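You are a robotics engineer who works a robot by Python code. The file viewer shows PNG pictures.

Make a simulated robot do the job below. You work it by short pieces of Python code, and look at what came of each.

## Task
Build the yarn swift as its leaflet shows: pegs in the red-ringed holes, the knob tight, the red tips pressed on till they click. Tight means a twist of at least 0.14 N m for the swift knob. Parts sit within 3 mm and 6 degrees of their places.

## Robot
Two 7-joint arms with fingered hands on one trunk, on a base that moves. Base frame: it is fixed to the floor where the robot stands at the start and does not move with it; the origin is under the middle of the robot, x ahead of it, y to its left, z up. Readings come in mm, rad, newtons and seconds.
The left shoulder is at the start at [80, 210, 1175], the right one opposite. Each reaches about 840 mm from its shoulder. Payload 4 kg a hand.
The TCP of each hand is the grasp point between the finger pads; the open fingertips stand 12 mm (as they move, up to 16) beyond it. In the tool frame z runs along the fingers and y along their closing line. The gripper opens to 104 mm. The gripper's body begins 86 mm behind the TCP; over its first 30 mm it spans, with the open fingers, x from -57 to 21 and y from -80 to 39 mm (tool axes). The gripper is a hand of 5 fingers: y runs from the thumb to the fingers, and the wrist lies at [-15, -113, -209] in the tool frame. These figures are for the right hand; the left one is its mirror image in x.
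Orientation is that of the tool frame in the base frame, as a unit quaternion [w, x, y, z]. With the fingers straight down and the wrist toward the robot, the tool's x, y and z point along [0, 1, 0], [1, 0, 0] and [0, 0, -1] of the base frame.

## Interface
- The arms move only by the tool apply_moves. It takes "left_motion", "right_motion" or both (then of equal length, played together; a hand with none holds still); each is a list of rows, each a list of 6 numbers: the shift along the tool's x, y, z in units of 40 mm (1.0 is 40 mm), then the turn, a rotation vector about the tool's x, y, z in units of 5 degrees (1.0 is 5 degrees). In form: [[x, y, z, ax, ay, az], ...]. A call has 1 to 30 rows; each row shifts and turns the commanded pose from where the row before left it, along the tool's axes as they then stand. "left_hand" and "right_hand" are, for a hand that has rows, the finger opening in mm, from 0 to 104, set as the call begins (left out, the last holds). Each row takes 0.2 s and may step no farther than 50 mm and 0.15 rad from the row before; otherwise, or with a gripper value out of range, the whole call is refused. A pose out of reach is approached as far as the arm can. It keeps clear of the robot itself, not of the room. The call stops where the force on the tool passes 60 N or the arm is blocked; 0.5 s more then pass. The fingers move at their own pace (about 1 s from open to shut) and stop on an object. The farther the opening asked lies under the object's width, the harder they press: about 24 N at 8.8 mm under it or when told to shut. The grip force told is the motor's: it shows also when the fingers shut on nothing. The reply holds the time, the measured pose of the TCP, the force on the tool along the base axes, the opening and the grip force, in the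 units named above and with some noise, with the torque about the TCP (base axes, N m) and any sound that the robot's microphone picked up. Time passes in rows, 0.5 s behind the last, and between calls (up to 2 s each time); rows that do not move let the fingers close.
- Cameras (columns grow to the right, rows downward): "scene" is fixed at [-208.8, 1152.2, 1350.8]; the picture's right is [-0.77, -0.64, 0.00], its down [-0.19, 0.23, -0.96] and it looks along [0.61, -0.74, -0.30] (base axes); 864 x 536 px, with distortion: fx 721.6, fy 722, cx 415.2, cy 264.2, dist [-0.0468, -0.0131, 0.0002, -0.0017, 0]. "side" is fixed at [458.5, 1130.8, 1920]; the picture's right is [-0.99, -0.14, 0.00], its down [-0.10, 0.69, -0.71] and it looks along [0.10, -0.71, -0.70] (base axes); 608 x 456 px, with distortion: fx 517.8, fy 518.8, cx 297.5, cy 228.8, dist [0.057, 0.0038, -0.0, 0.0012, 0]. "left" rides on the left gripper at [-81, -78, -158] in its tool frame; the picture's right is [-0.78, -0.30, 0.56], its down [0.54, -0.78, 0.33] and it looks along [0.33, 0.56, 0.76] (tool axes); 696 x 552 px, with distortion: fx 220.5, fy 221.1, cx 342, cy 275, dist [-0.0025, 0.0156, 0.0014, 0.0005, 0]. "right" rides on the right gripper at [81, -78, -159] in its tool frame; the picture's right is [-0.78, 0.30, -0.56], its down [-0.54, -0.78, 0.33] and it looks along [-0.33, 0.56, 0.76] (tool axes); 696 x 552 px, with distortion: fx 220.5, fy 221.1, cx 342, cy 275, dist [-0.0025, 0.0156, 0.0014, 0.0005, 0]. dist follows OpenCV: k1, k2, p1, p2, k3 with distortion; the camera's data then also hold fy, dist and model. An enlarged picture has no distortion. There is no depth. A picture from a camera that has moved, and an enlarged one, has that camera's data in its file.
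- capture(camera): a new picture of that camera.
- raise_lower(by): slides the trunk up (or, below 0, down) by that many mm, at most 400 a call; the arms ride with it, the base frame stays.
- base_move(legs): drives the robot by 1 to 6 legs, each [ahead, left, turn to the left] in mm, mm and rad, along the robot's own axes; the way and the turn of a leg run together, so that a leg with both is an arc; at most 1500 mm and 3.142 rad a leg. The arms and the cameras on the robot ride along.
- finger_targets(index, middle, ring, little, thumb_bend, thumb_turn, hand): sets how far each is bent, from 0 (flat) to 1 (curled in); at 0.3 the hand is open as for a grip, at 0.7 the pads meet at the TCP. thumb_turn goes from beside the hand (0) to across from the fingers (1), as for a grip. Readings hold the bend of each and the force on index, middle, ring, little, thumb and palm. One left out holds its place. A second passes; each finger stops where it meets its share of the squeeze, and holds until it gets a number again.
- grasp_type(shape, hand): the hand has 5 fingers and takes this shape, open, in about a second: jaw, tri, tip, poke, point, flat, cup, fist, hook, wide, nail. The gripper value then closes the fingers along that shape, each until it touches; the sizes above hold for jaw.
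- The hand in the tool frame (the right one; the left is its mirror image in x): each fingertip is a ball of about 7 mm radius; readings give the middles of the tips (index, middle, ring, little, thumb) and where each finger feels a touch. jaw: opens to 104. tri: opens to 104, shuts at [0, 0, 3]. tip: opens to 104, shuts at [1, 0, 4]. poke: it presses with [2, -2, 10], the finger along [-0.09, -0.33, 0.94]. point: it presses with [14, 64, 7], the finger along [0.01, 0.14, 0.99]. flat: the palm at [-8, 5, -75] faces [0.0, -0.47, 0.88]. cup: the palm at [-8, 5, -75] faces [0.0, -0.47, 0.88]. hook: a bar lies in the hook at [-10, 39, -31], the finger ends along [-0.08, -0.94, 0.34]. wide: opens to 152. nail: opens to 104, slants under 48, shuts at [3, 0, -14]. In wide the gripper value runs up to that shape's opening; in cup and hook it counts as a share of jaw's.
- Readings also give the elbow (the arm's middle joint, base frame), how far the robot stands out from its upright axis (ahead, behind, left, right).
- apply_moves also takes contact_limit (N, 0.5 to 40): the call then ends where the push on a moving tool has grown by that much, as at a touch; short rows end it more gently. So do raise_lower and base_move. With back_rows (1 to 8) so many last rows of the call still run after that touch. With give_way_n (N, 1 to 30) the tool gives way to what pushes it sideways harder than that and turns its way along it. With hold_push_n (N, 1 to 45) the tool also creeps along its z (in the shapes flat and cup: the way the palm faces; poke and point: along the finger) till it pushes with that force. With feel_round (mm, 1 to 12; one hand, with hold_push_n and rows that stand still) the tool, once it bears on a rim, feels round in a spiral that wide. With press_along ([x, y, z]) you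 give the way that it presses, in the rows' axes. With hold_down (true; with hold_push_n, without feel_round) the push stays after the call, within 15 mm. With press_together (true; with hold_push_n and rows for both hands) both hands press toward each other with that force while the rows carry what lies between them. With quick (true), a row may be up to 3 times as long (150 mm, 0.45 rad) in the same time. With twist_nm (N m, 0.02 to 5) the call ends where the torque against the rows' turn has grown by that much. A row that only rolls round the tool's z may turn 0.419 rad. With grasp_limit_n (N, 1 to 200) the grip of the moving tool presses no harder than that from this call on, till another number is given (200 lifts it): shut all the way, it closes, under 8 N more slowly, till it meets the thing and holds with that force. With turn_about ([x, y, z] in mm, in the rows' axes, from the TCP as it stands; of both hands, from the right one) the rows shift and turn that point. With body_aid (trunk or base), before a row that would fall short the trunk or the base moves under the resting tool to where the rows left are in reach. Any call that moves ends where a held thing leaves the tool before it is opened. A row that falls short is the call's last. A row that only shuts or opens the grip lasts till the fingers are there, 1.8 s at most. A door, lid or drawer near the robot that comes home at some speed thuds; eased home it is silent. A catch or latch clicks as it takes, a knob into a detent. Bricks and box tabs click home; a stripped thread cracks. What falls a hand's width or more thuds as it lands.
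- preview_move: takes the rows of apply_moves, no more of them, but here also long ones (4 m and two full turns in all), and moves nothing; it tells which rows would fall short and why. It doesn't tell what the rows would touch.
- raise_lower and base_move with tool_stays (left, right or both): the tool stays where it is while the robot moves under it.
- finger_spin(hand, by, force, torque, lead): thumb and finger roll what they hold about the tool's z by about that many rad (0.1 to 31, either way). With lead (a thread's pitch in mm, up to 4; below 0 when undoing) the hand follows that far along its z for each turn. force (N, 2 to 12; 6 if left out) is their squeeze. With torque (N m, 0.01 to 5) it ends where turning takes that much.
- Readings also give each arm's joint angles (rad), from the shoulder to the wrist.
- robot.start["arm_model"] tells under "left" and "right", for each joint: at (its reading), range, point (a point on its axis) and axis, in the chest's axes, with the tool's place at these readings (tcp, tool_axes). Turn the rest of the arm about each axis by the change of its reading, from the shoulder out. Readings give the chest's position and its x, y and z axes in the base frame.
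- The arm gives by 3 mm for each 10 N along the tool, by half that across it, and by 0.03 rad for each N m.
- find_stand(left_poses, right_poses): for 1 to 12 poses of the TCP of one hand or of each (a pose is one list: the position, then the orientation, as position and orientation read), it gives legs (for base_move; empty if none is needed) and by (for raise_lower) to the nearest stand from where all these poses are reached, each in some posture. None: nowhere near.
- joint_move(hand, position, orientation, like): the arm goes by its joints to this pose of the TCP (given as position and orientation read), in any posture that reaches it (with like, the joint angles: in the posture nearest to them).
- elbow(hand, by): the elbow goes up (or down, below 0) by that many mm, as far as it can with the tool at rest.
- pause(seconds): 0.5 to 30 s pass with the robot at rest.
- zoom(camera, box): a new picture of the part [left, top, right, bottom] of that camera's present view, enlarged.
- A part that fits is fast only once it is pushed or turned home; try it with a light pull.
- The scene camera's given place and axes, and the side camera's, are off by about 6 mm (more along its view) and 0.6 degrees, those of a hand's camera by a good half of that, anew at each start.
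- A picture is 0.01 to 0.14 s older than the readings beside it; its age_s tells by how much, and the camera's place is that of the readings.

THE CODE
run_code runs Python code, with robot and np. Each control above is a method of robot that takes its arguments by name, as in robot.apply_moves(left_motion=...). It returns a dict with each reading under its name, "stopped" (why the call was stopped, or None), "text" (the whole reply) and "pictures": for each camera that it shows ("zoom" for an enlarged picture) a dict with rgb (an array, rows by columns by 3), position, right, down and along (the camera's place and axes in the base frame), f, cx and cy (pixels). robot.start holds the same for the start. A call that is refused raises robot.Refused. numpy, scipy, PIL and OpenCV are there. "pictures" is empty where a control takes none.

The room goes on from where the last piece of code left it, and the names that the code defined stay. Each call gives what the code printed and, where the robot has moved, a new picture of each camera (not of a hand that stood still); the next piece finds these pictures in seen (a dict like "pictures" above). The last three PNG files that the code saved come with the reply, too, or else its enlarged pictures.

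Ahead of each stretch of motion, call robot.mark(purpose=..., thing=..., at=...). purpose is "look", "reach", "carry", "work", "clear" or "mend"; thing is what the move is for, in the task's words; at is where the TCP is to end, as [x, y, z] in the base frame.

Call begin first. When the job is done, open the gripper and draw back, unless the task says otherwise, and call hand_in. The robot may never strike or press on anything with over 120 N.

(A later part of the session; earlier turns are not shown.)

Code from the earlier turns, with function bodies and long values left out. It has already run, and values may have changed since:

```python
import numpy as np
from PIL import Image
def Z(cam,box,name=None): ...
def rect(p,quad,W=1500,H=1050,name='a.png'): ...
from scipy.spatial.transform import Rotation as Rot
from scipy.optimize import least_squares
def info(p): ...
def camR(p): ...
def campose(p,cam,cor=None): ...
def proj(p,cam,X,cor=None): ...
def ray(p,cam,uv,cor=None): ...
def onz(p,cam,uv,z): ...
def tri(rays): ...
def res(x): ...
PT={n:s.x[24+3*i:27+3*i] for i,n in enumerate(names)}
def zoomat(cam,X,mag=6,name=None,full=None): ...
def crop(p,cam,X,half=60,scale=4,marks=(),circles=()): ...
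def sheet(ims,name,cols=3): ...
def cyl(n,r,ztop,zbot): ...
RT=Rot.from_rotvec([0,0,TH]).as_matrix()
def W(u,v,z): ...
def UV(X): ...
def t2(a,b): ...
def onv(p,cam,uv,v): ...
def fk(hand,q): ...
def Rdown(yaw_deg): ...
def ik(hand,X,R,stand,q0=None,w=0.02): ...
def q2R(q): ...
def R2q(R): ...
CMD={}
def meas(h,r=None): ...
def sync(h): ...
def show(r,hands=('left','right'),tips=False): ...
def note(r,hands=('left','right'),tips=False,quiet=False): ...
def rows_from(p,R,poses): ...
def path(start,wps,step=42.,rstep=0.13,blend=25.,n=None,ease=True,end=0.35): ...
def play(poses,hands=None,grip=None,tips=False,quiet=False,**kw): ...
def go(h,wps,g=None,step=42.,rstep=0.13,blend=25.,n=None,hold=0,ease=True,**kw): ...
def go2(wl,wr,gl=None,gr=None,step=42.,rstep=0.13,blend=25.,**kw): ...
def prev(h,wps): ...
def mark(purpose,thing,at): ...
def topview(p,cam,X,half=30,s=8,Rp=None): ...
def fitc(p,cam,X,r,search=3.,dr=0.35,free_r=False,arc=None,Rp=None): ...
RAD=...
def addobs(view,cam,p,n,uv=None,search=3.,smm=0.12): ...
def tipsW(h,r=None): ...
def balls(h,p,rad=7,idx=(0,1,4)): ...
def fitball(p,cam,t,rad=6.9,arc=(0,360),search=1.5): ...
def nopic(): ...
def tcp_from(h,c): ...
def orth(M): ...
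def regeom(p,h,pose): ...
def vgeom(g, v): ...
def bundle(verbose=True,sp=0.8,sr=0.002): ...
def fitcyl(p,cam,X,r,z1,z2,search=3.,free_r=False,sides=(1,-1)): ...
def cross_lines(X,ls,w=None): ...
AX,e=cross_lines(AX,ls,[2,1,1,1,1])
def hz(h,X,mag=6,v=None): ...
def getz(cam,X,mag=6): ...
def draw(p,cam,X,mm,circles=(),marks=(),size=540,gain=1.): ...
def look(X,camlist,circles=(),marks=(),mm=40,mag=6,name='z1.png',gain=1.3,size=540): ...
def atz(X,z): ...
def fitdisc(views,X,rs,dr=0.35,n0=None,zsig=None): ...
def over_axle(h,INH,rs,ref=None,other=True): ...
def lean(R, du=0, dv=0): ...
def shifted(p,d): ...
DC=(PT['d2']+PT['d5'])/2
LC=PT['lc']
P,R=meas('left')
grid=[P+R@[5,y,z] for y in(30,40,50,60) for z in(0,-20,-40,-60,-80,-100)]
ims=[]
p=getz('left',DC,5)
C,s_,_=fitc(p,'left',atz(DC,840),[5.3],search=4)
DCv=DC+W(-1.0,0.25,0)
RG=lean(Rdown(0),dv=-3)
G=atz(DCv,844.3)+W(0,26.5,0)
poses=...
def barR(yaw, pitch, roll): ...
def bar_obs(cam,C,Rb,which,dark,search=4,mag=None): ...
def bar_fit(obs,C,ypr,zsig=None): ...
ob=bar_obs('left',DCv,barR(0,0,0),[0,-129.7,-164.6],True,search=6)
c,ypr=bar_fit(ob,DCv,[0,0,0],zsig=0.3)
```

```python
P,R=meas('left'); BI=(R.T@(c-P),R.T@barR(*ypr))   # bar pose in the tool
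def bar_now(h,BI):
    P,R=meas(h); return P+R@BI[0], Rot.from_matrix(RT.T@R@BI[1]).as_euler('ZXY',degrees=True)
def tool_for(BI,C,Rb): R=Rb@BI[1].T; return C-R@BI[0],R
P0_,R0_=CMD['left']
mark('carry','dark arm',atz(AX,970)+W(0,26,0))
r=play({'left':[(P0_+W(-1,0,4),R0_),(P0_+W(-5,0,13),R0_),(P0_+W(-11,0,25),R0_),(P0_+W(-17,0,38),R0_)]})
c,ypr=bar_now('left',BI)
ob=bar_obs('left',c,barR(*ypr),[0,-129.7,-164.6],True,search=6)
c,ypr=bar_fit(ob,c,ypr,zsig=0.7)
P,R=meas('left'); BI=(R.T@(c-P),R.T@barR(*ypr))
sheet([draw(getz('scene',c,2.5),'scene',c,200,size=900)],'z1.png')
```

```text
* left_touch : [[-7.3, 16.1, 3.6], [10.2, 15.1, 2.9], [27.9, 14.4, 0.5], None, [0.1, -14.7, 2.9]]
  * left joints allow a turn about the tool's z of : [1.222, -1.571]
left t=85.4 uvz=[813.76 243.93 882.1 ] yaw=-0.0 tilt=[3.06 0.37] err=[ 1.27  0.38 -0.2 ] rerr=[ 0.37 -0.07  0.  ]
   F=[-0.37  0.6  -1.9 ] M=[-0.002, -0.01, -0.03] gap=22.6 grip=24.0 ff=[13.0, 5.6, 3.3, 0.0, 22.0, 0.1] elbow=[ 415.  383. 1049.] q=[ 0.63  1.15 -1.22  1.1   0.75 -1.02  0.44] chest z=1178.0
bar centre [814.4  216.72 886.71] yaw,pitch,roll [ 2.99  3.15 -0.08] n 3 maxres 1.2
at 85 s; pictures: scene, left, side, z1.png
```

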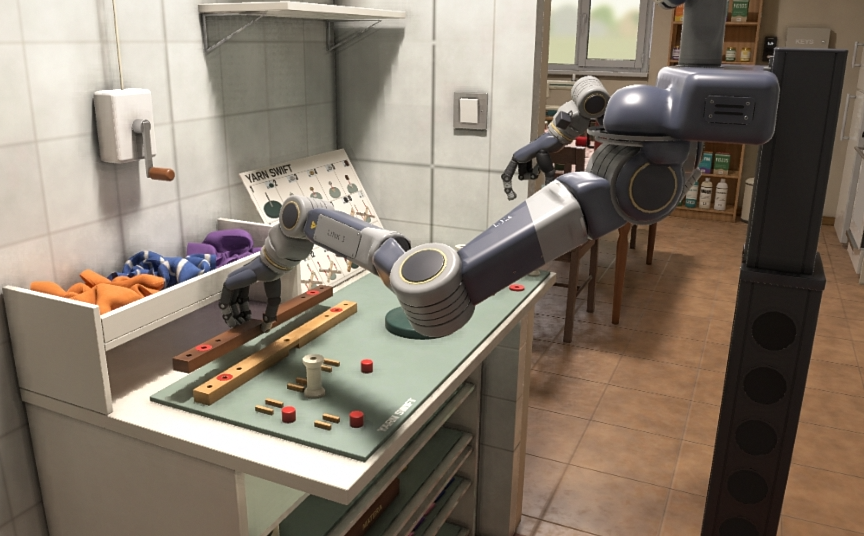

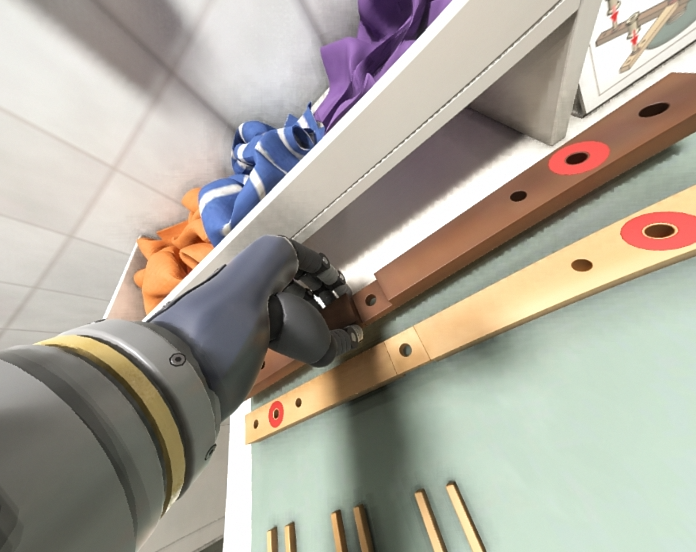

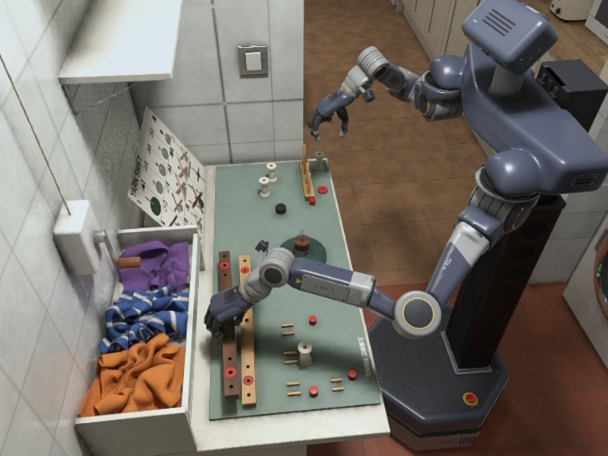

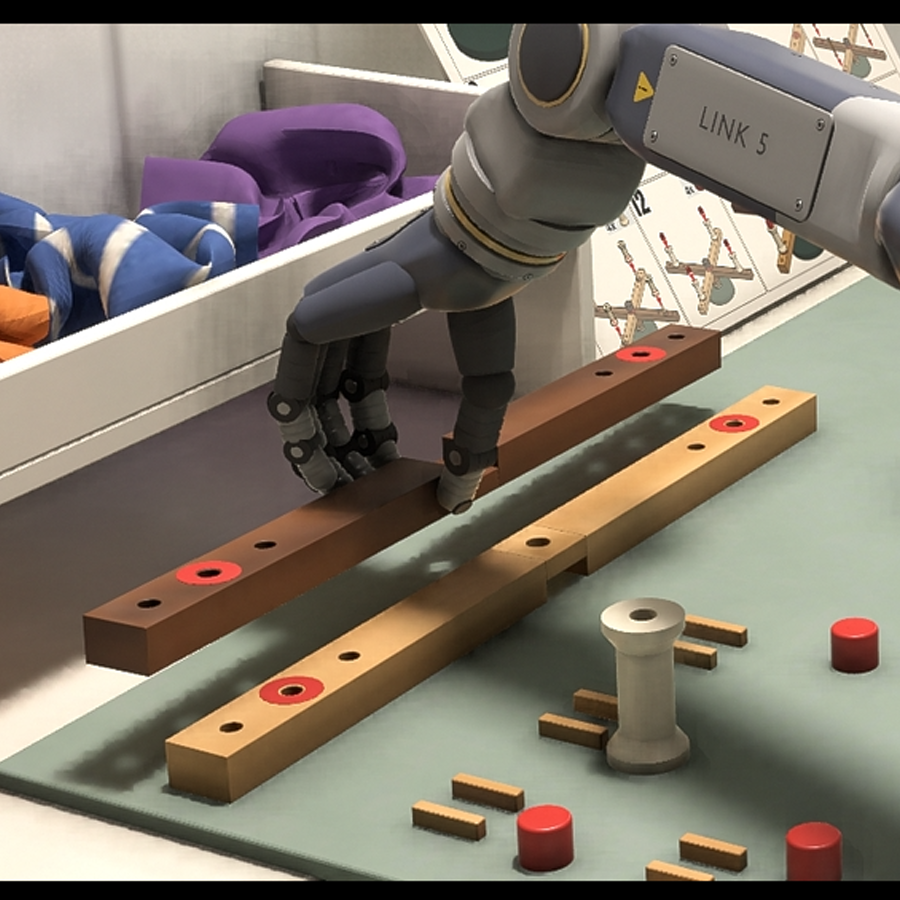

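```python
ob2=ob+bar_obs('scene',c,barR(2.2,1.5,0),[164.6,-164.6],True,search=9)+bar_obs('side',c,barR(2.2,1.5,0),[164.6,-164.6],True,search=7)
c,ypr=bar_fit(ob2,c,ypr)
P,R=meas('left'); BI=(R.T@(c-P),R.T@barR(*ypr))
sync('left')
if abs(ypr[1])<5:
    T1=tool_for(BI,W(775,210,925),barR(1,0,0)); T2=tool_for(BI,W(690,130,985),barR(0,0,0)); T3=tool_for(BI,atz(AX,AX[2]+20+10),barR(0,0,0))
    r=go('left',[T1,T2,(T3[0]+W(10,25,10),T3[1]),T3],step=26,blend=40,hold=1,tips=True)
    c,ypr=bar_now('left',BI); print(UV(c),ypr)
    ob=bar_obs('left',c,barR(*ypr),[0,-129.7,-164.6],True,search=6)+bar_obs('right',c,barR(*ypr),[-129.7,-164.6,0],True,search=6)+bar_obs('side',c,barR(*ypr),[164.6,-164.6],True,search=7)+bar_obs('scene',c,barR(*ypr),[164.6,-164.6],True,search=9)
    print([(o[1],o[2][1],round(o[5],1)) for o in ob])
    c,ypr=bar_fit(ob,c,ypr)
    Rb=barR(*ypr); hc=c+Rb@[0,0,-10]
    L=look(hc-[0,0,10],['left','right','side'],circles=[(hc,5.3),(AX,3.2),(atz(AX,901.8),22),(atz(AX,927.5),5)],mm=45,mag=5)
```

```text
bar centre [814.8  217.04 886.  ] yaw,pitch,roll [ 2.74  2.65 -0.07] n 7 maxres 2.0
  * left_touch : [[-7.1, 15.8, 3.5], [10.4, 15.0, 2.5], [26.6, 15.1, 0.6], None, [0.2, -14.9, 3.4]]
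  * left joints allow a turn about the tool's z of : [3.84, -1.92]
left t=89.6 uvz=[611.34  29.59 968.7 ] yaw=-2.4 tilt=[ 2.75 -2.52] err=[0.66 0.57 1.34] rerr=[-0.1   0.27  0.21]
   F=[ 0.41  0.41 -2.1 ] M=[0.049, -0.012, 0.01] gap=22.6 grip=24.2 ff=[12.4, 6.4, 3.7, 0.0, 22.6, 0.1] elbow=[ 452.  337. 1061.] q=[ 0.41  1.18 -1.31  1.9   0.6  -1.67  1.19] chest z=1178.8
   tips [[-7.3, 20.1, 4.4], [11.1, 20.1, 4.0], [27.4, 20.3, -0.3], [42.9, 16.9, -12.5], [0.5, -19.3, 2.3]] bend [0.6, 0.61, 0.61, 0.65, 0.61, 1.0]
[611.21   2.9  973.89] [ 0.21 -0.1   0.27]
weak scene -164.6 0.39
[('left', np.int64(0), np.float64(2.4)), ('left', np.float64(-129.7), np.float64(4.5)), ('left', np.float64(-164.6), np.float64(3.2)), ('right', np.float64(-129.7), np.float64(4.6)), ('right', np.float64(-164.6), np.float64(3.2)), ('right', np.int64(0), np.float64(3.5)), ('side', np.float64(164.6), np.float64(2.7)), ('side', np.float64(-164.6), np.float64(2.1)), ('scene', np.float64(164.6), np.float64(2.1))]
bar centre [611.44   2.48 972.89] yaw,pitch,roll [-0.96  0.8  -0.03] n 9 maxres 5.5
at 90 s; pictures: scene, left, side, z1.png
```

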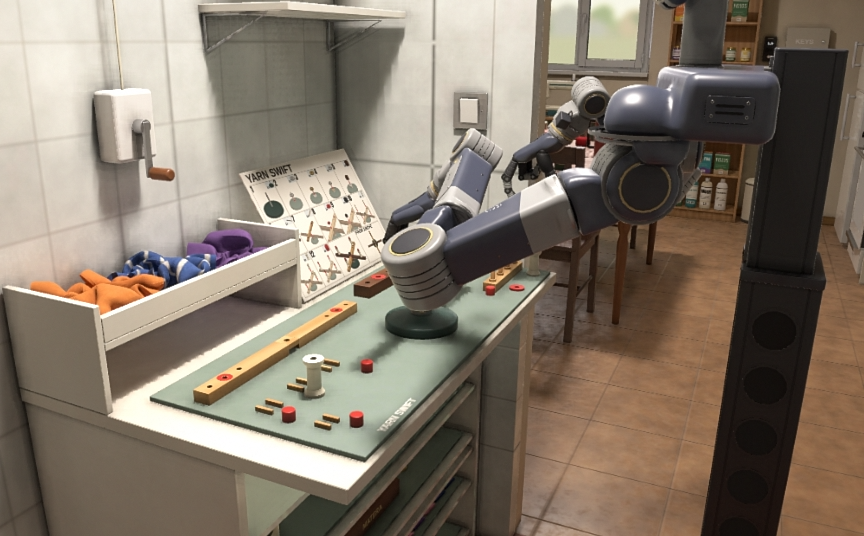

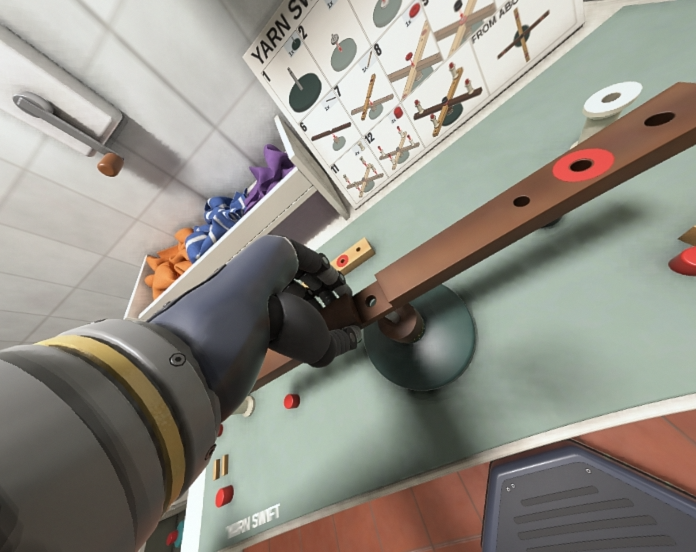

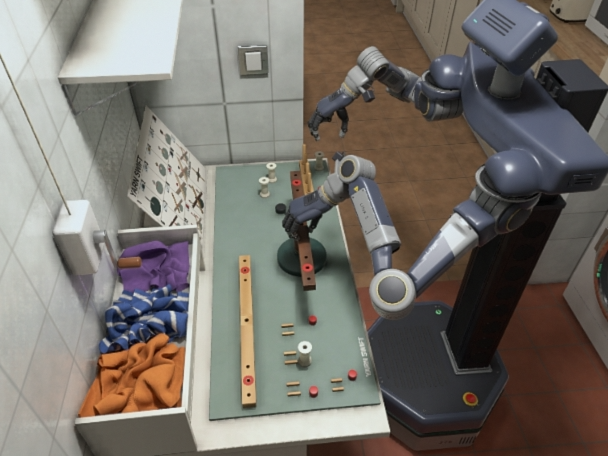

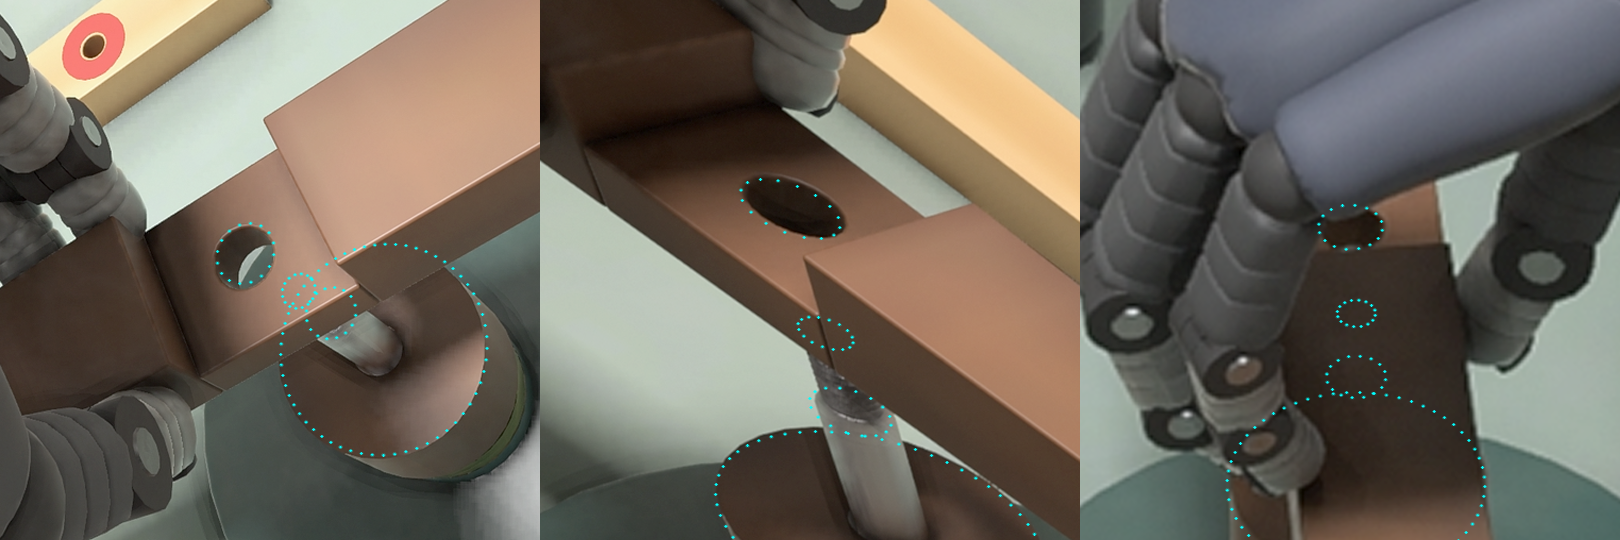

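```python
Ch,s1,_=fitc(L['left'],'left',hc,[5.3],search=2,Rp=Rb); Cs,s2,_=fitc(L['left'],'left',atz(AX,901.8),[22],search=2,arc=(90,300))
l=fitcyl(L['left'],'left',AX,5,904,915,search=2)
print('hole',UV(Ch-AX),s1,'spacer',UV(Cs-AX),s2,'axle line',UV(l[0]),l[1:])
off=(Ch-Cs); off[2]=0; off=0.6*off+0.4*atz(hc-AX,0); print('off',UV(off))
sync('left'); P,R=CMD['left']; BI=(R.T@(c-P),R.T@barR(*ypr))
cq=c-off
poses=[tool_for(BI,atz(cq,z),barR(0,-0.4,0)) for z in(969,965,960,955,950,945,940,932,925,921.5,919.5)]
mark('carry','dark arm',poses[-1][0])
r=play({'left':poses},contact_limit=5,tips=True)
c,ypr=bar_now('left',BI); print(UV(c),ypr)
```

```text
hole [ 0.55  0.61 20.4 ] 2.5416049883325735 spacer [ -0.45   0.81 -40.7 ] 2.299993807290907 axle line [-0.44  0.9   0.  ] (np.float64(0.6500000000000021), np.float64(3.515801954286102), 5)
off [1. 0. 0.]
  * left_touch : [[-5.6, 16.4, 4.2], [9.4, 14.8, 3.1], [26.9, 14.4, -0.3], None, [-0.8, -14.6, 2.8]]
  * left joints allow a turn about the tool's z of : [3.84, -1.92]
left t=92.3 uvz=[609.86  28.61 917.6 ] yaw=-1.4 tilt=[ 2.99 -3.91] err=[-0.02 -0.88  2.85] rerr=[-0.24 -0.23 -0.  ]
   F=[-0.8  -0.32  2.9 ] M=[-0.002, -0.051, 0.02] gap=23.0 grip=24.5 ff=[13.4, 6.1, 2.9, 0.1, 22.8, 0.1] elbow=[ 433.  344. 1032.] q=[ 0.47  1.06 -1.44  1.89  0.46 -1.55  1.23] chest z=1179.4
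   tips [[-5.8, 19.9, 3.6], [11.1, 19.6, 3.1], [26.9, 18.3, 0.0], [42.9, 16.9, -12.5], [0.5, -19.3, 2.3]] bend [0.6, 0.61, 0.61, 0.65, 0.6, 1.0]
[610.4    1.62 922.47] [-0.   -0.64 -0.23]
at 92 s; pictures: scene, left, side
```

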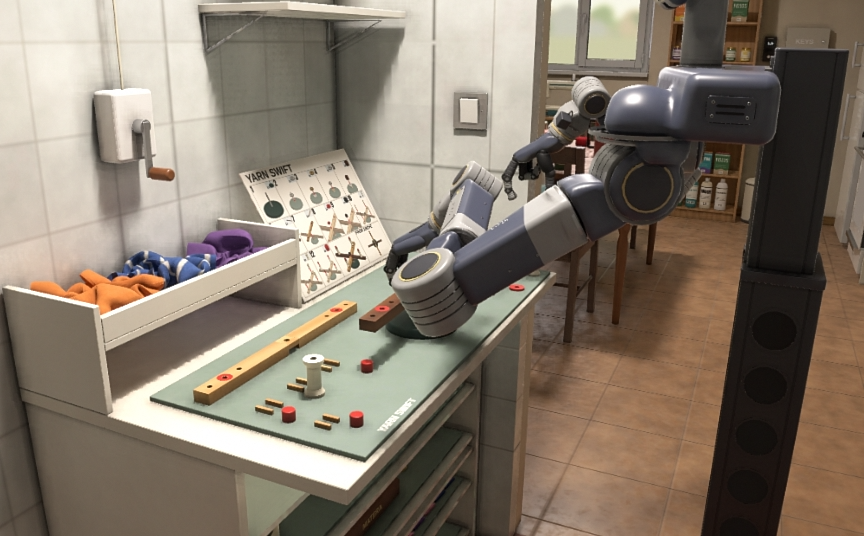

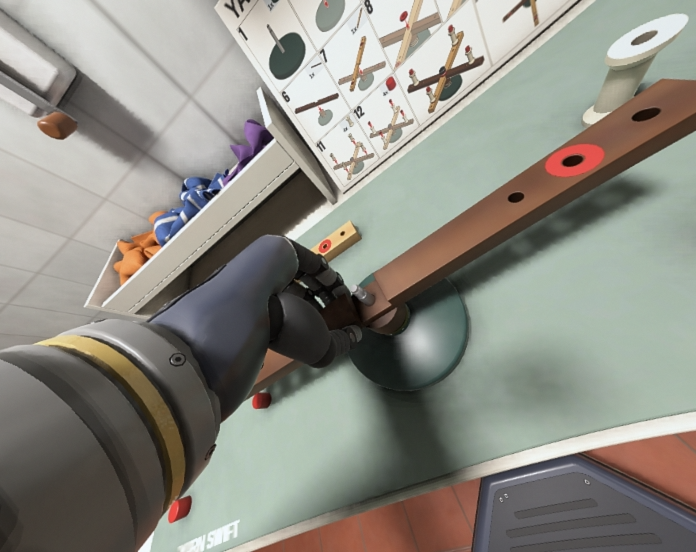

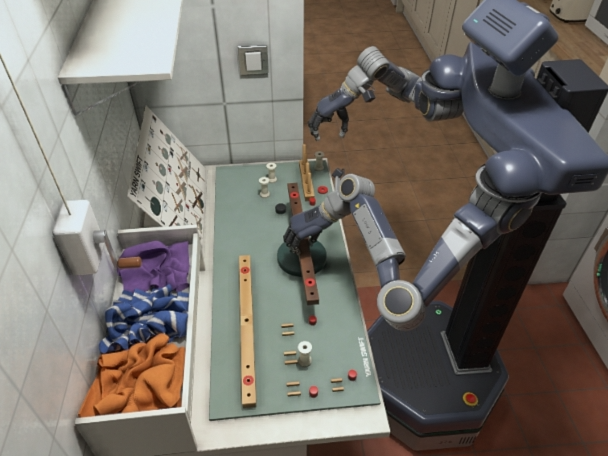

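```python
sync('left'); P,R=CMD['left']
mark('clear','dark arm',atz(P,965))
play({'left':[(P+[0,0,0.5],R)]*2},grip={'left':44},quiet=True)
LCv=LC+W(-0.6,0.2,0)
GL=atz(LCv,844.0)+W(0,31,0)
mark('reach','light arm',GL)
r=go('left',[(atz(P,972),R),(atz(GL,950)+W(-30,-30,0),Rdown(0)),(atz(GL,872),Rdown(0))],step=34,blend=22,hold=1)
c0=atz(AX,921.8)
ob=bar_obs('right',c0,barR(0,0,0),[-129.7,-164.6],True,search=10)+bar_obs('side',c0,barR(0,0,0),[-164.6],True,search=10)
print([(o[1],o[2][1],round(o[5],1),UV(onz(o[0],o[1],o[3],921.8))) for o in ob])
p=getz('left',LC,5); C,s_,_=fitc(p,'left',LC,[5.3],search=4); print('lc',UV(C-LC),s_); LCv=C
sheet([draw(p,'left',LC,60,[(C,5.3)]),draw(getz('right',c0,2.5),'right',c0,100)],'z1.png')
```

```text
* left joints allow a turn about the tool's z of : [1.396, -1.92]
left t=98.3 uvz=[770.54 244.   868.9 ] yaw=-0.2 tilt=[0.04 0.32] err=[-0.04 -1.58 -3.1 ] rerr=[ 0.32 -0.04 -0.19]
   F=[ 0.66 -0.68 -0.5 ] M=[0.017, -0.014, -0.02] gap=43.8 grip=0.0 ff=[0.0, 0.0, 0.0, 0.0, 0.0, 0.0] elbow=[ 389.  399. 1038.] q=[ 0.73  1.1  -1.28  1.26  0.74 -1.09  0.48] chest z=1179.5
[('right', np.float64(-129.7), np.float64(4.5), array([ 614.54, -127.55,  921.8 ])), ('right', np.float64(-164.6), np.float64(3.0), array([ 615.33, -162.5 ,  921.8 ])), ('side', np.float64(-164.6), np.float64(2.1), array([ 614.31, -162.56,  921.8 ]))]
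lc [0.62 0.21 0.  ] 3.9487102617615673
at 98 s; pictures: scene, left, side, z1.png
```

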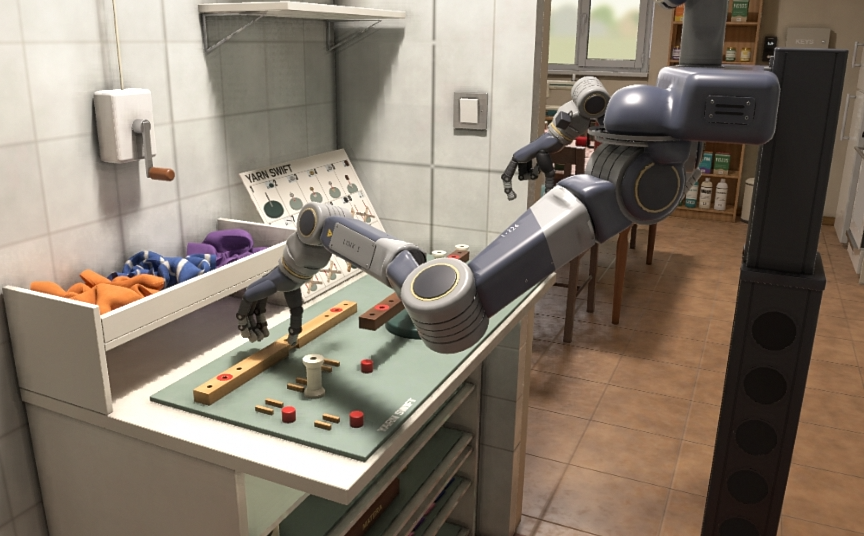

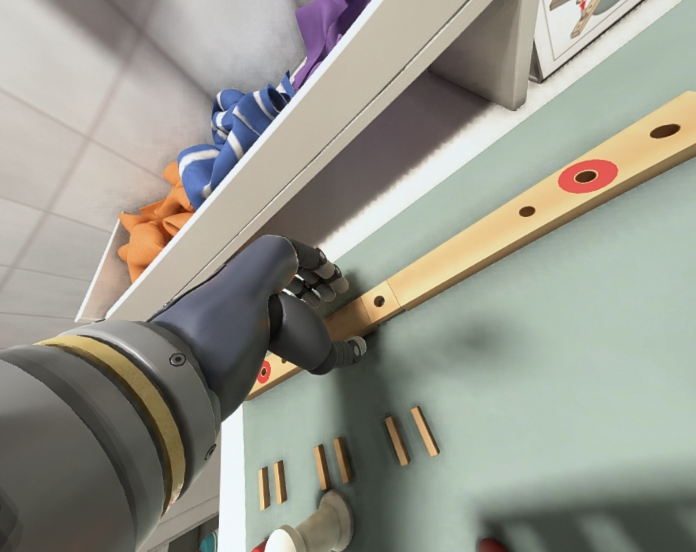

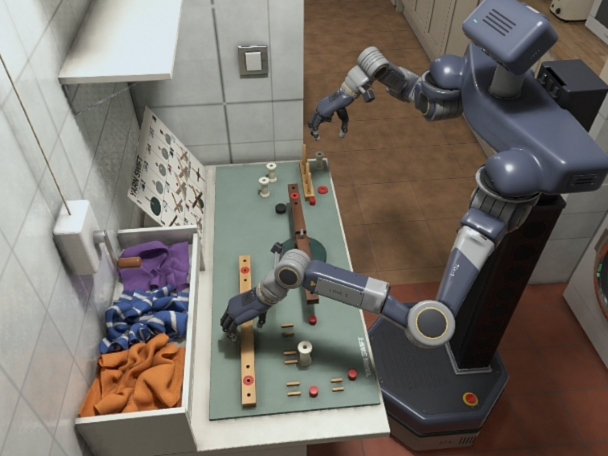

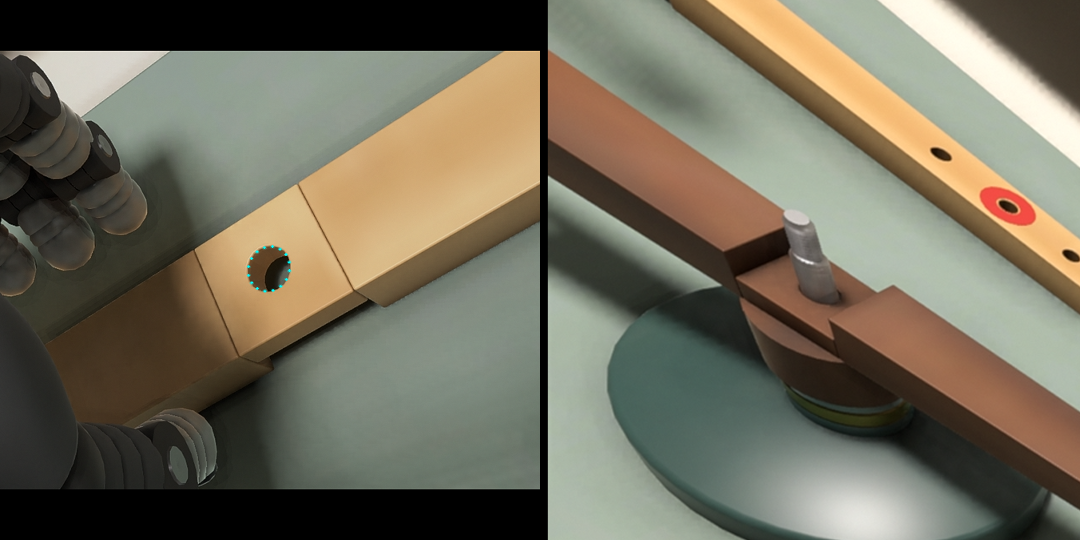

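```python
sync('left'); RG=Rdown(0)
GL=atz((LCv+LC)/2,844.2)+W(0.3,31,0)
r=go('left',[(GL+[0,0,11],RG),(GL,RG)],step=11,hold=1)
e=meas('left')[0]-GL
if np.abs(e).max()<2.5:
    r=play({'left':[CMD['left']]*2},grip={'left':0},grasp_limit_n=26,tips=True)
    ob=bar_obs('left',LC,barR(1.5,0,0),[0,-129.7,-164.6],False,search=6)
    c,ypr=bar_fit(ob,LC,[1.5,0,0],zsig=0.3)
    P,R=meas('left'); BI=(R.T@(c-P),R.T@barR(*ypr))
    P0_,R0_=CMD['left']
    mark('carry','light arm',atz(AX,970)+W(31,0,0))
    r=go('left',[(P0_+W(0,0,60),R0_)],step=20)
    c,ypr=bar_now('left',BI); g=barR(ypr[0]+0.7,2.5,0)
    ob=bar_obs('left',c,g,[0,-129.7,-164.6],False,search=7)+bar_obs('scene',c,g,[164.6,-164.6],False,search=9)+bar_obs('side',c,g,[164.6,-164.6],False,search=7)
    c,ypr=bar_fit(ob,c,ypr)
    P,R=meas('left'); BI=(R.T@(c-P),R.T@barR(*ypr)); print(BI[0])
    Image.fromarray(np.zeros((8,8,3),np.uint8)).save('z1.png')
```

```text
* left joints allow a turn about the tool's z of : [1.396, -1.745]
left t=99.5 uvz=[772.48 245.18 845.9 ] yaw=-0.1 tilt=[-0.16  0.02] err=[ 0.69 -0.31  1.7 ] rerr=[ 0.02  0.16 -0.1 ]
   F=[-0.19  0.05 -1.2 ] M=[0.065, 0.015, 0.03] gap=43.8 grip=0.0 ff=[0.0, 0.1, 0.0, 0.1, 0.1, 0.1] elbow=[ 390.  396. 1033.] q=[ 0.73  1.07 -1.31  1.22  0.73 -1.03  0.49] chest z=1179.0
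  * left_mean force : [0.19, -0.28, 0.23]
  * left_touch : [[-5.8, 13.4, 3.6], [11.1, 13.8, 3.3], [27.5, 13.8, -0.1], None, [-0.1, -16.2, 3.2]]
  * right_mean force : [0.04, -0.16, 0.04]
  * left joints allow a turn about the tool's z of : [1.396, -1.745]
left t=101.0 uvz=[772.31 245.32 846.1 ] yaw=-0.1 tilt=[-0.16  0.02] err=[ 0.52 -0.17  1.9 ] rerr=[ 0.02  0.16 -0.1 ]
   F=[ 0.51 -0.02 -0.9 ] M=[-0.019, -0.036, -0.06] gap=24.2 grip=24.2 ff=[12.6, 4.7, 3.0, 0.0, 20.4, 0.0] elbow=[ 386.  395. 1032.] q=[ 0.73  1.07 -1.31  1.22  0.73 -1.03  0.49] chest z=1179.1
   tips [[-6.1, 18.1, 3.2], [11.1, 18.6, 2.9], [28.5, 19.4, -0.1], [41.7, 14.6, -12.7], [-0.4, -21.3, 2.7]] bend [0.61, 0.61, 0.62, 0.66, 0.59, 1.0]
bar centre [771.02 214.2  849.97] yaw,pitch,roll [ 0.07 -0.22  0.  ] n 3 maxres 0.3
  * left_touch : [[-7.1, 14.2, 4.2], [9.9, 13.3, 2.5], [28.1, 12.8, -0.2], None, [-0.7, -15.9, 3.1]]
  * left joints allow a turn about the tool's z of : [1.571, -1.92]
left t=102.5 uvz=[772.13 246.7  904.5 ] yaw=0.1 tilt=[-0.07  0.09] err=[0.34 1.22 0.3 ] rerr=[0.09 0.07 0.06]
   F=[-0.6  -0.78 -1.7 ] M=[0.046, -0.022, -0.02] gap=21.3 grip=24.2 ff=[12.8, 5.0, 3.2, 0.0, 21.0, 0.1] elbow=[ 397.  405. 1054.] q=[ 0.73  1.16 -1.24  1.29  0.79 -1.16  0.48] chest z=1179.1
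bar centre [770.92 214.98 906.75] yaw,pitch,roll [ 1.55  2.95 -0.09] n 7 maxres 3.0
[-31.71  -1.25  -2.3 ]
at 102 s; pictures: scene, left, side, z1.png
```

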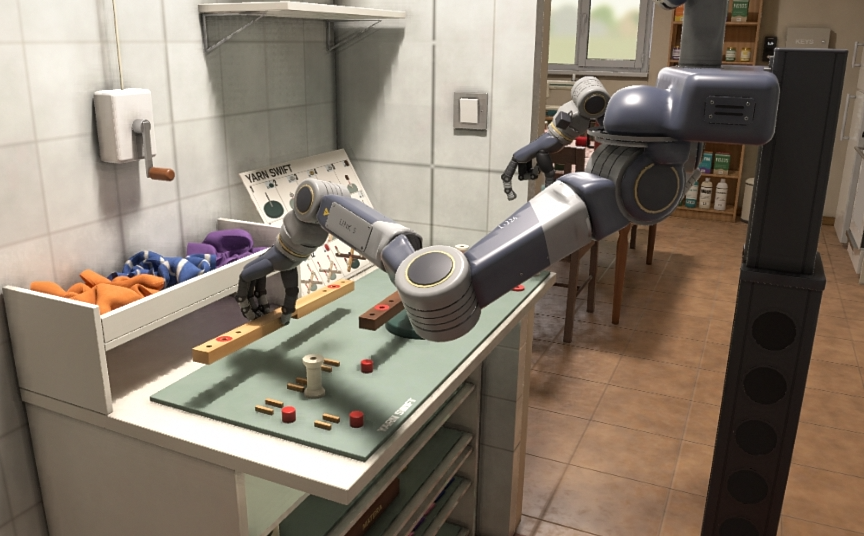

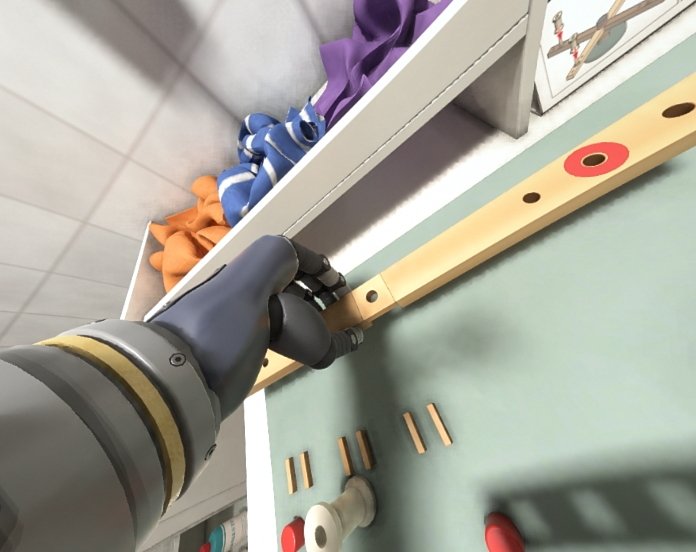

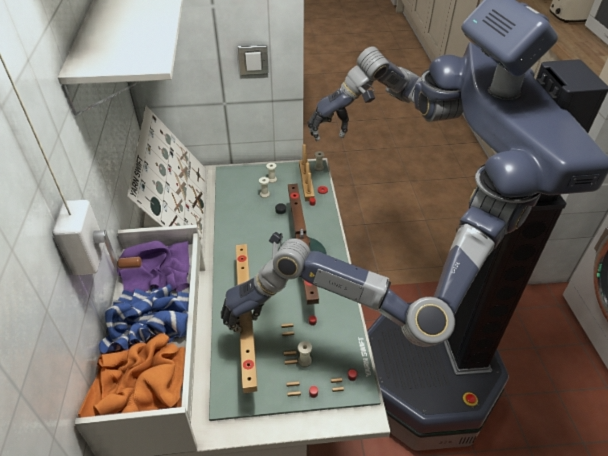

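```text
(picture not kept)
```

```python
sync('left')
YD=1.4
wps=[tool_for(BI,W(757,203,968),barR(-3,-0.3,0)),tool_for(BI,W(690,130,992),barR(-35,-0.5,0)),tool_for(BI,W(628,36,988),barR(-79,-0.8,0)),tool_for(BI,atz(AX,AX[2]+20+6),barR(YD-90,-0.8,0))]
print(prev('left',wps))
r=go('left',wps,step=30,rstep=0.12,blend=40,hold=1,tips=True)
c,ypr=bar_now('left',BI); print(UV(c),ypr); g=barR(ypr[0],0,0)
ob=bar_obs('left',c,g,[0,-129.7,-164.6],False,search=7)+bar_obs('right',c,g,[0,129.7,164.6],False,search=7)+bar_obs('side',c,g,[164.6,-164.6],False,search=7)+bar_obs('scene',c,g,[164.6,-164.6],False,search=9)
print([(o[1],float(o[2][1]),round(float(o[5]),1)) for o in ob])
c,ypr=bar_fit(ob,c,ypr); Rb=barR(*ypr)
for cam,ss in(('left',[-129.7,-164.6]),('right',[-129.7,-164.6]),('side',[-164.6,164.6]),('scene',[164.6])):
    for o in bar_obs(cam,c0,barR(YD,0,0),ss,True,search=5):
        X=UV(onz(o[0],o[1],o[3],921.8)-AX); print('dark',cam,o[2][1],X,round(o[5],1),'yaw',round(np.degrees(np.arctan(-X[0]/X[1])),2))
L=look(c-[0,0,20],['left','right','side'],circles=[(c,5.3),(AX,3.2),(atz(AX,927.5),5)],mm=55,mag=4.5)
```

```text
every row is in reach
left fingertips at the last pose, as now bent (base frame): [[621.0, 134.0, 962.0], [638.0, 139.0, 962.0], [655.0, 143.0, 964.0], [668.0, 149.0, 975.0], [617.0, 174.0, 962.0]]
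  * left_touch : [[-3.9, 13.2, 3.7], [10.7, 13.2, 2.8], [26.6, 11.5, -0.1], None, [-0.6, -16.3, 3.2]]
  * left joints allow a turn about the tool's z of : [1.047, -3.491]
left t=106.5 uvz=[641.86  -0.11 965.7 ] yaw=-90.1 tilt=[-3.67  0.21] err=[-0.07 -1.13  1.52] rerr=[0.15 0.01 0.02]
   F=[-1.26 -0.52 -2.3 ] M=[0.003, -0.073, 0.02] gap=21.0 grip=24.1 ff=[13.5, 5.1, 2.7, 0.1, 21.2, 0.0] elbow=[ 469.  315. 1078.] q=[ 0.34  1.26 -1.11  1.22  1.6  -1.45 -0.77] chest z=1180.0
   tips [[-3.7, 17.4, 3.3], [11.0, 18.0, 2.9], [28.1, 17.4, 0.7], [41.7, 14.6, -12.7], [-0.4, -20.8, 2.5]] bend [0.61, 0.62, 0.63, 0.66, 0.59, 1.0]
[610.36   1.16 970.03] [-88.58  -0.81   0.15]
weak right 129.7 1.39
weak scene -164.6 1.02
[('left', 0.0, 5.0), ('left', -129.7, 5.3), ('left', -164.6, 3.7), ('right', 0.0, 5.6), ('right', 164.6, 3.0), ('side', 164.6, 2.9), ('side', -164.6, 2.8), ('scene', 164.6, 1.9)]
bar centre [611.4   -0.98 968.25] yaw,pitch,roll [-87.2    1.26   0.15] n 8 maxres 10.6
dark left -129.7 [   3.28 -129.67  -20.7 ] 3.9 yaw 1.45
dark left -164.6 [   4.   -164.75  -20.7 ] 2.7 yaw 1.39
dark right -129.7 [   4.08 -130.31  -20.7 ] 4.5 yaw 1.8
dark right -164.6 [   4.94 -165.18  -20.7 ] 3.1 yaw 1.71
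weak side -164.6 0.34
dark side 164.6 [ -3.26 164.95 -20.7 ] 2.0 yaw 1.13
dark scene 164.6 [ -2.81 164.32 -20.7 ] 1.9 yaw 0.98
at 106 s; pictures: scene, left, side, z1.png
```

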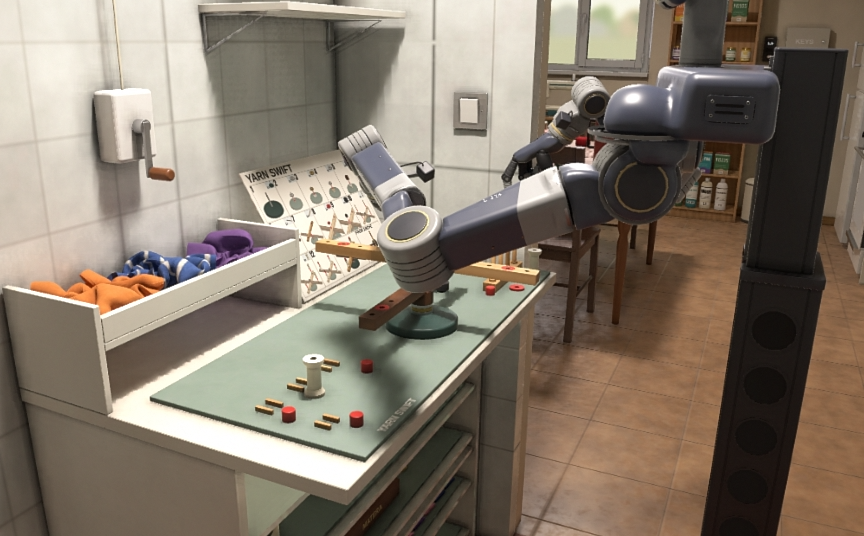

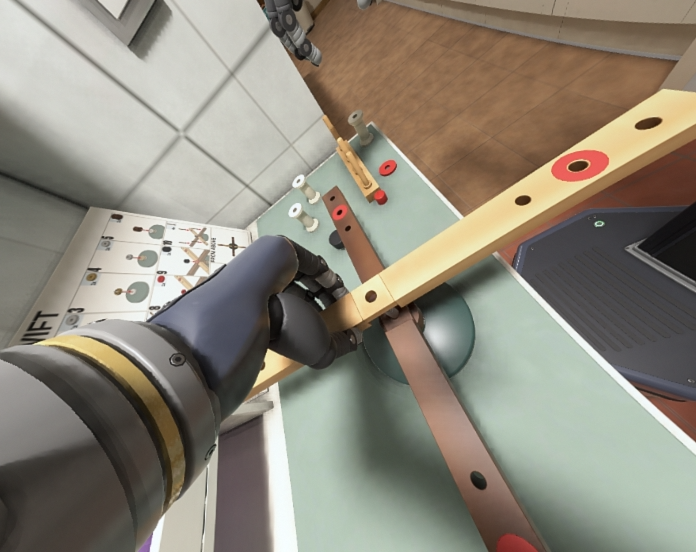

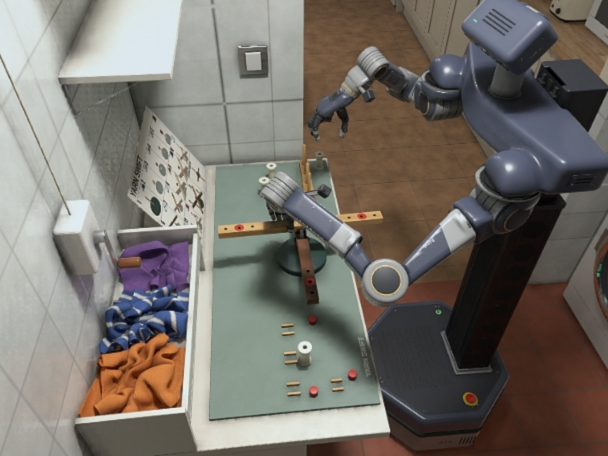

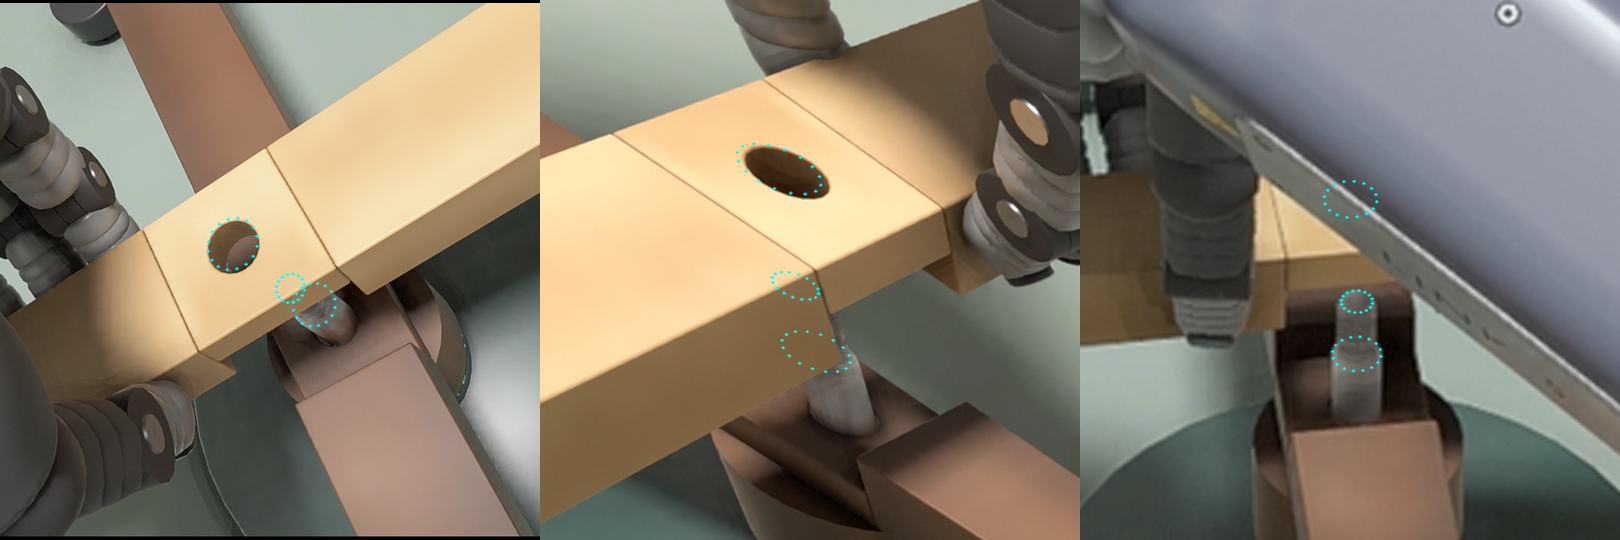

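```python
ob3=[(shifted(o[0],W(0.85,-0.6,0)),)+o[1:] if o[1]=='right' else o for o in ob]
c3,y3=bar_fit(ob3,c,ypr); Rb=barR(*y3)
for g,cam,l,uv,sg,sc in ob3: print(cam,l[1],(proj(g,cam,c3+Rb@l)-uv)/sg*0.25)
l=fitcyl(L['left'],'left',AX,5,914,921,search=2); print('axle in left view',UV(l[0]),l[1:])
l=fitcyl(L['right'],'right',AX,5,914,924,search=2.5); print('axle in right view',UV(l[0]),l[1:])
for cam in('left','right'):
    Ch,s1,_=fitc(L[cam],cam,c3,[5.3],search=2.5,Rp=Rb); print(cam,UV(Ch-AX),s1)
```

```text
bar centre [611.29  -0.62 968.09] yaw,pitch,roll [-87.02   1.25   0.15] n 8 maxres 5.0
left 0 [ 0.1  -0.33]
left -129.7 [-0.28 -0.07]
left -164.6 [-0.51  0.1 ]
right 0 [-0.86 -1.24]
right 164.6 [0.12 0.07]
side 164.6 [ 0.21 -0.07]
side -164.6 [-0.05  0.15]
scene 164.6 [0.3  0.58]
axle in left view [0.88 0.47 0.  ] (np.float64(0.3500000000000023), np.float64(4.190343946362885), 5)
axle in right view [-0.75  0.66  0.  ] (np.float64(-1.2500000000000044), np.float64(2.295147586145117), 5)
left [ 1.13 -2.67 25.6 ] 4.888294322087365
right [ 1.41 -4.24 25.61] 5.6877397114726165
at 106 s; pictures: none, as the robot has not moved
```

```python
sync('left'); P,R=CMD['left']; BI=(R.T@(c3-P),R.T@barR(*y3))
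cq=c3-W(0.9,-2.9,0)
poses=[tool_for(BI,atz(c3+(cq-c3)*f,z),barR(y3[0]+(1.35-90-y3[0])*f,y3[1]+(-0.5-y3[1])*f,0)) for z,f in[(965,0.6),(961,1),(957,1),(952,1),(947,1),(942,1),(937,1),(933,1),(929,1),(925,1),(922,1),(919.5,1)]]
mark('carry','light arm',poses[-1][0])
r=play({'left':poses},contact_limit=5,tips=True)
c,ypr=bar_now('left',BI); print(UV(c),ypr)
L=look(atz(AX,920),['left','right','side'],circles=[(atz(AX,921.8),5.3),(AX,3.2)],mm=50,mag=4.5)
```

```text
STOPPED: stopped in row 11 (left hand): the force on the tool changed by as much as was asked; the commanded pose now lies on the row's line, as far along as the tool got
  * left_touch : [[-7.0, 13.7, 3.4], [10.7, 12.2, 2.7], [26.3, 12.8, -0.1], None, [0.3, -16.7, 2.3]]
  * left joints allow a turn about the tool's z of : [1.047, -3.491]
  * stopped in row 11 (left hand) : the force on the tool changed by as much as was asked; the commanded pose now lies on the row's line, as far along as the tool got
left t=109.2 uvz=[642.96   2.3  927.2 ] yaw=-91.7 tilt=[-5.44 -0.07] err=[ 2.09  0.39 11.02] rerr=[-0.2   0.04  0.04]
   F=[ 1.07 -0.67  1.4 ] M=[-0.017, -0.027, 0.0] gap=18.8 grip=24.0 ff=[13.9, 5.7, 2.2, 0.0, 21.4, 0.0] elbow=[ 464.  312. 1061.] q=[ 0.32  1.19 -1.12  1.16  1.59 -1.44 -0.86] chest z=1179.5
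   tips [[-6.4, 15.0, 3.9], [10.9, 16.5, 2.5], [28.1, 17.4, 0.7], [42.0, 12.8, -11.3], [-0.6, -19.3, 1.2]] bend [0.63, 0.63, 0.63, 0.68, 0.6, 1.0]
[612.48   2.65 930.54] [-88.61  -0.55  -0.2 ]
at 109 s; pictures: scene, left, side, z1.png
```

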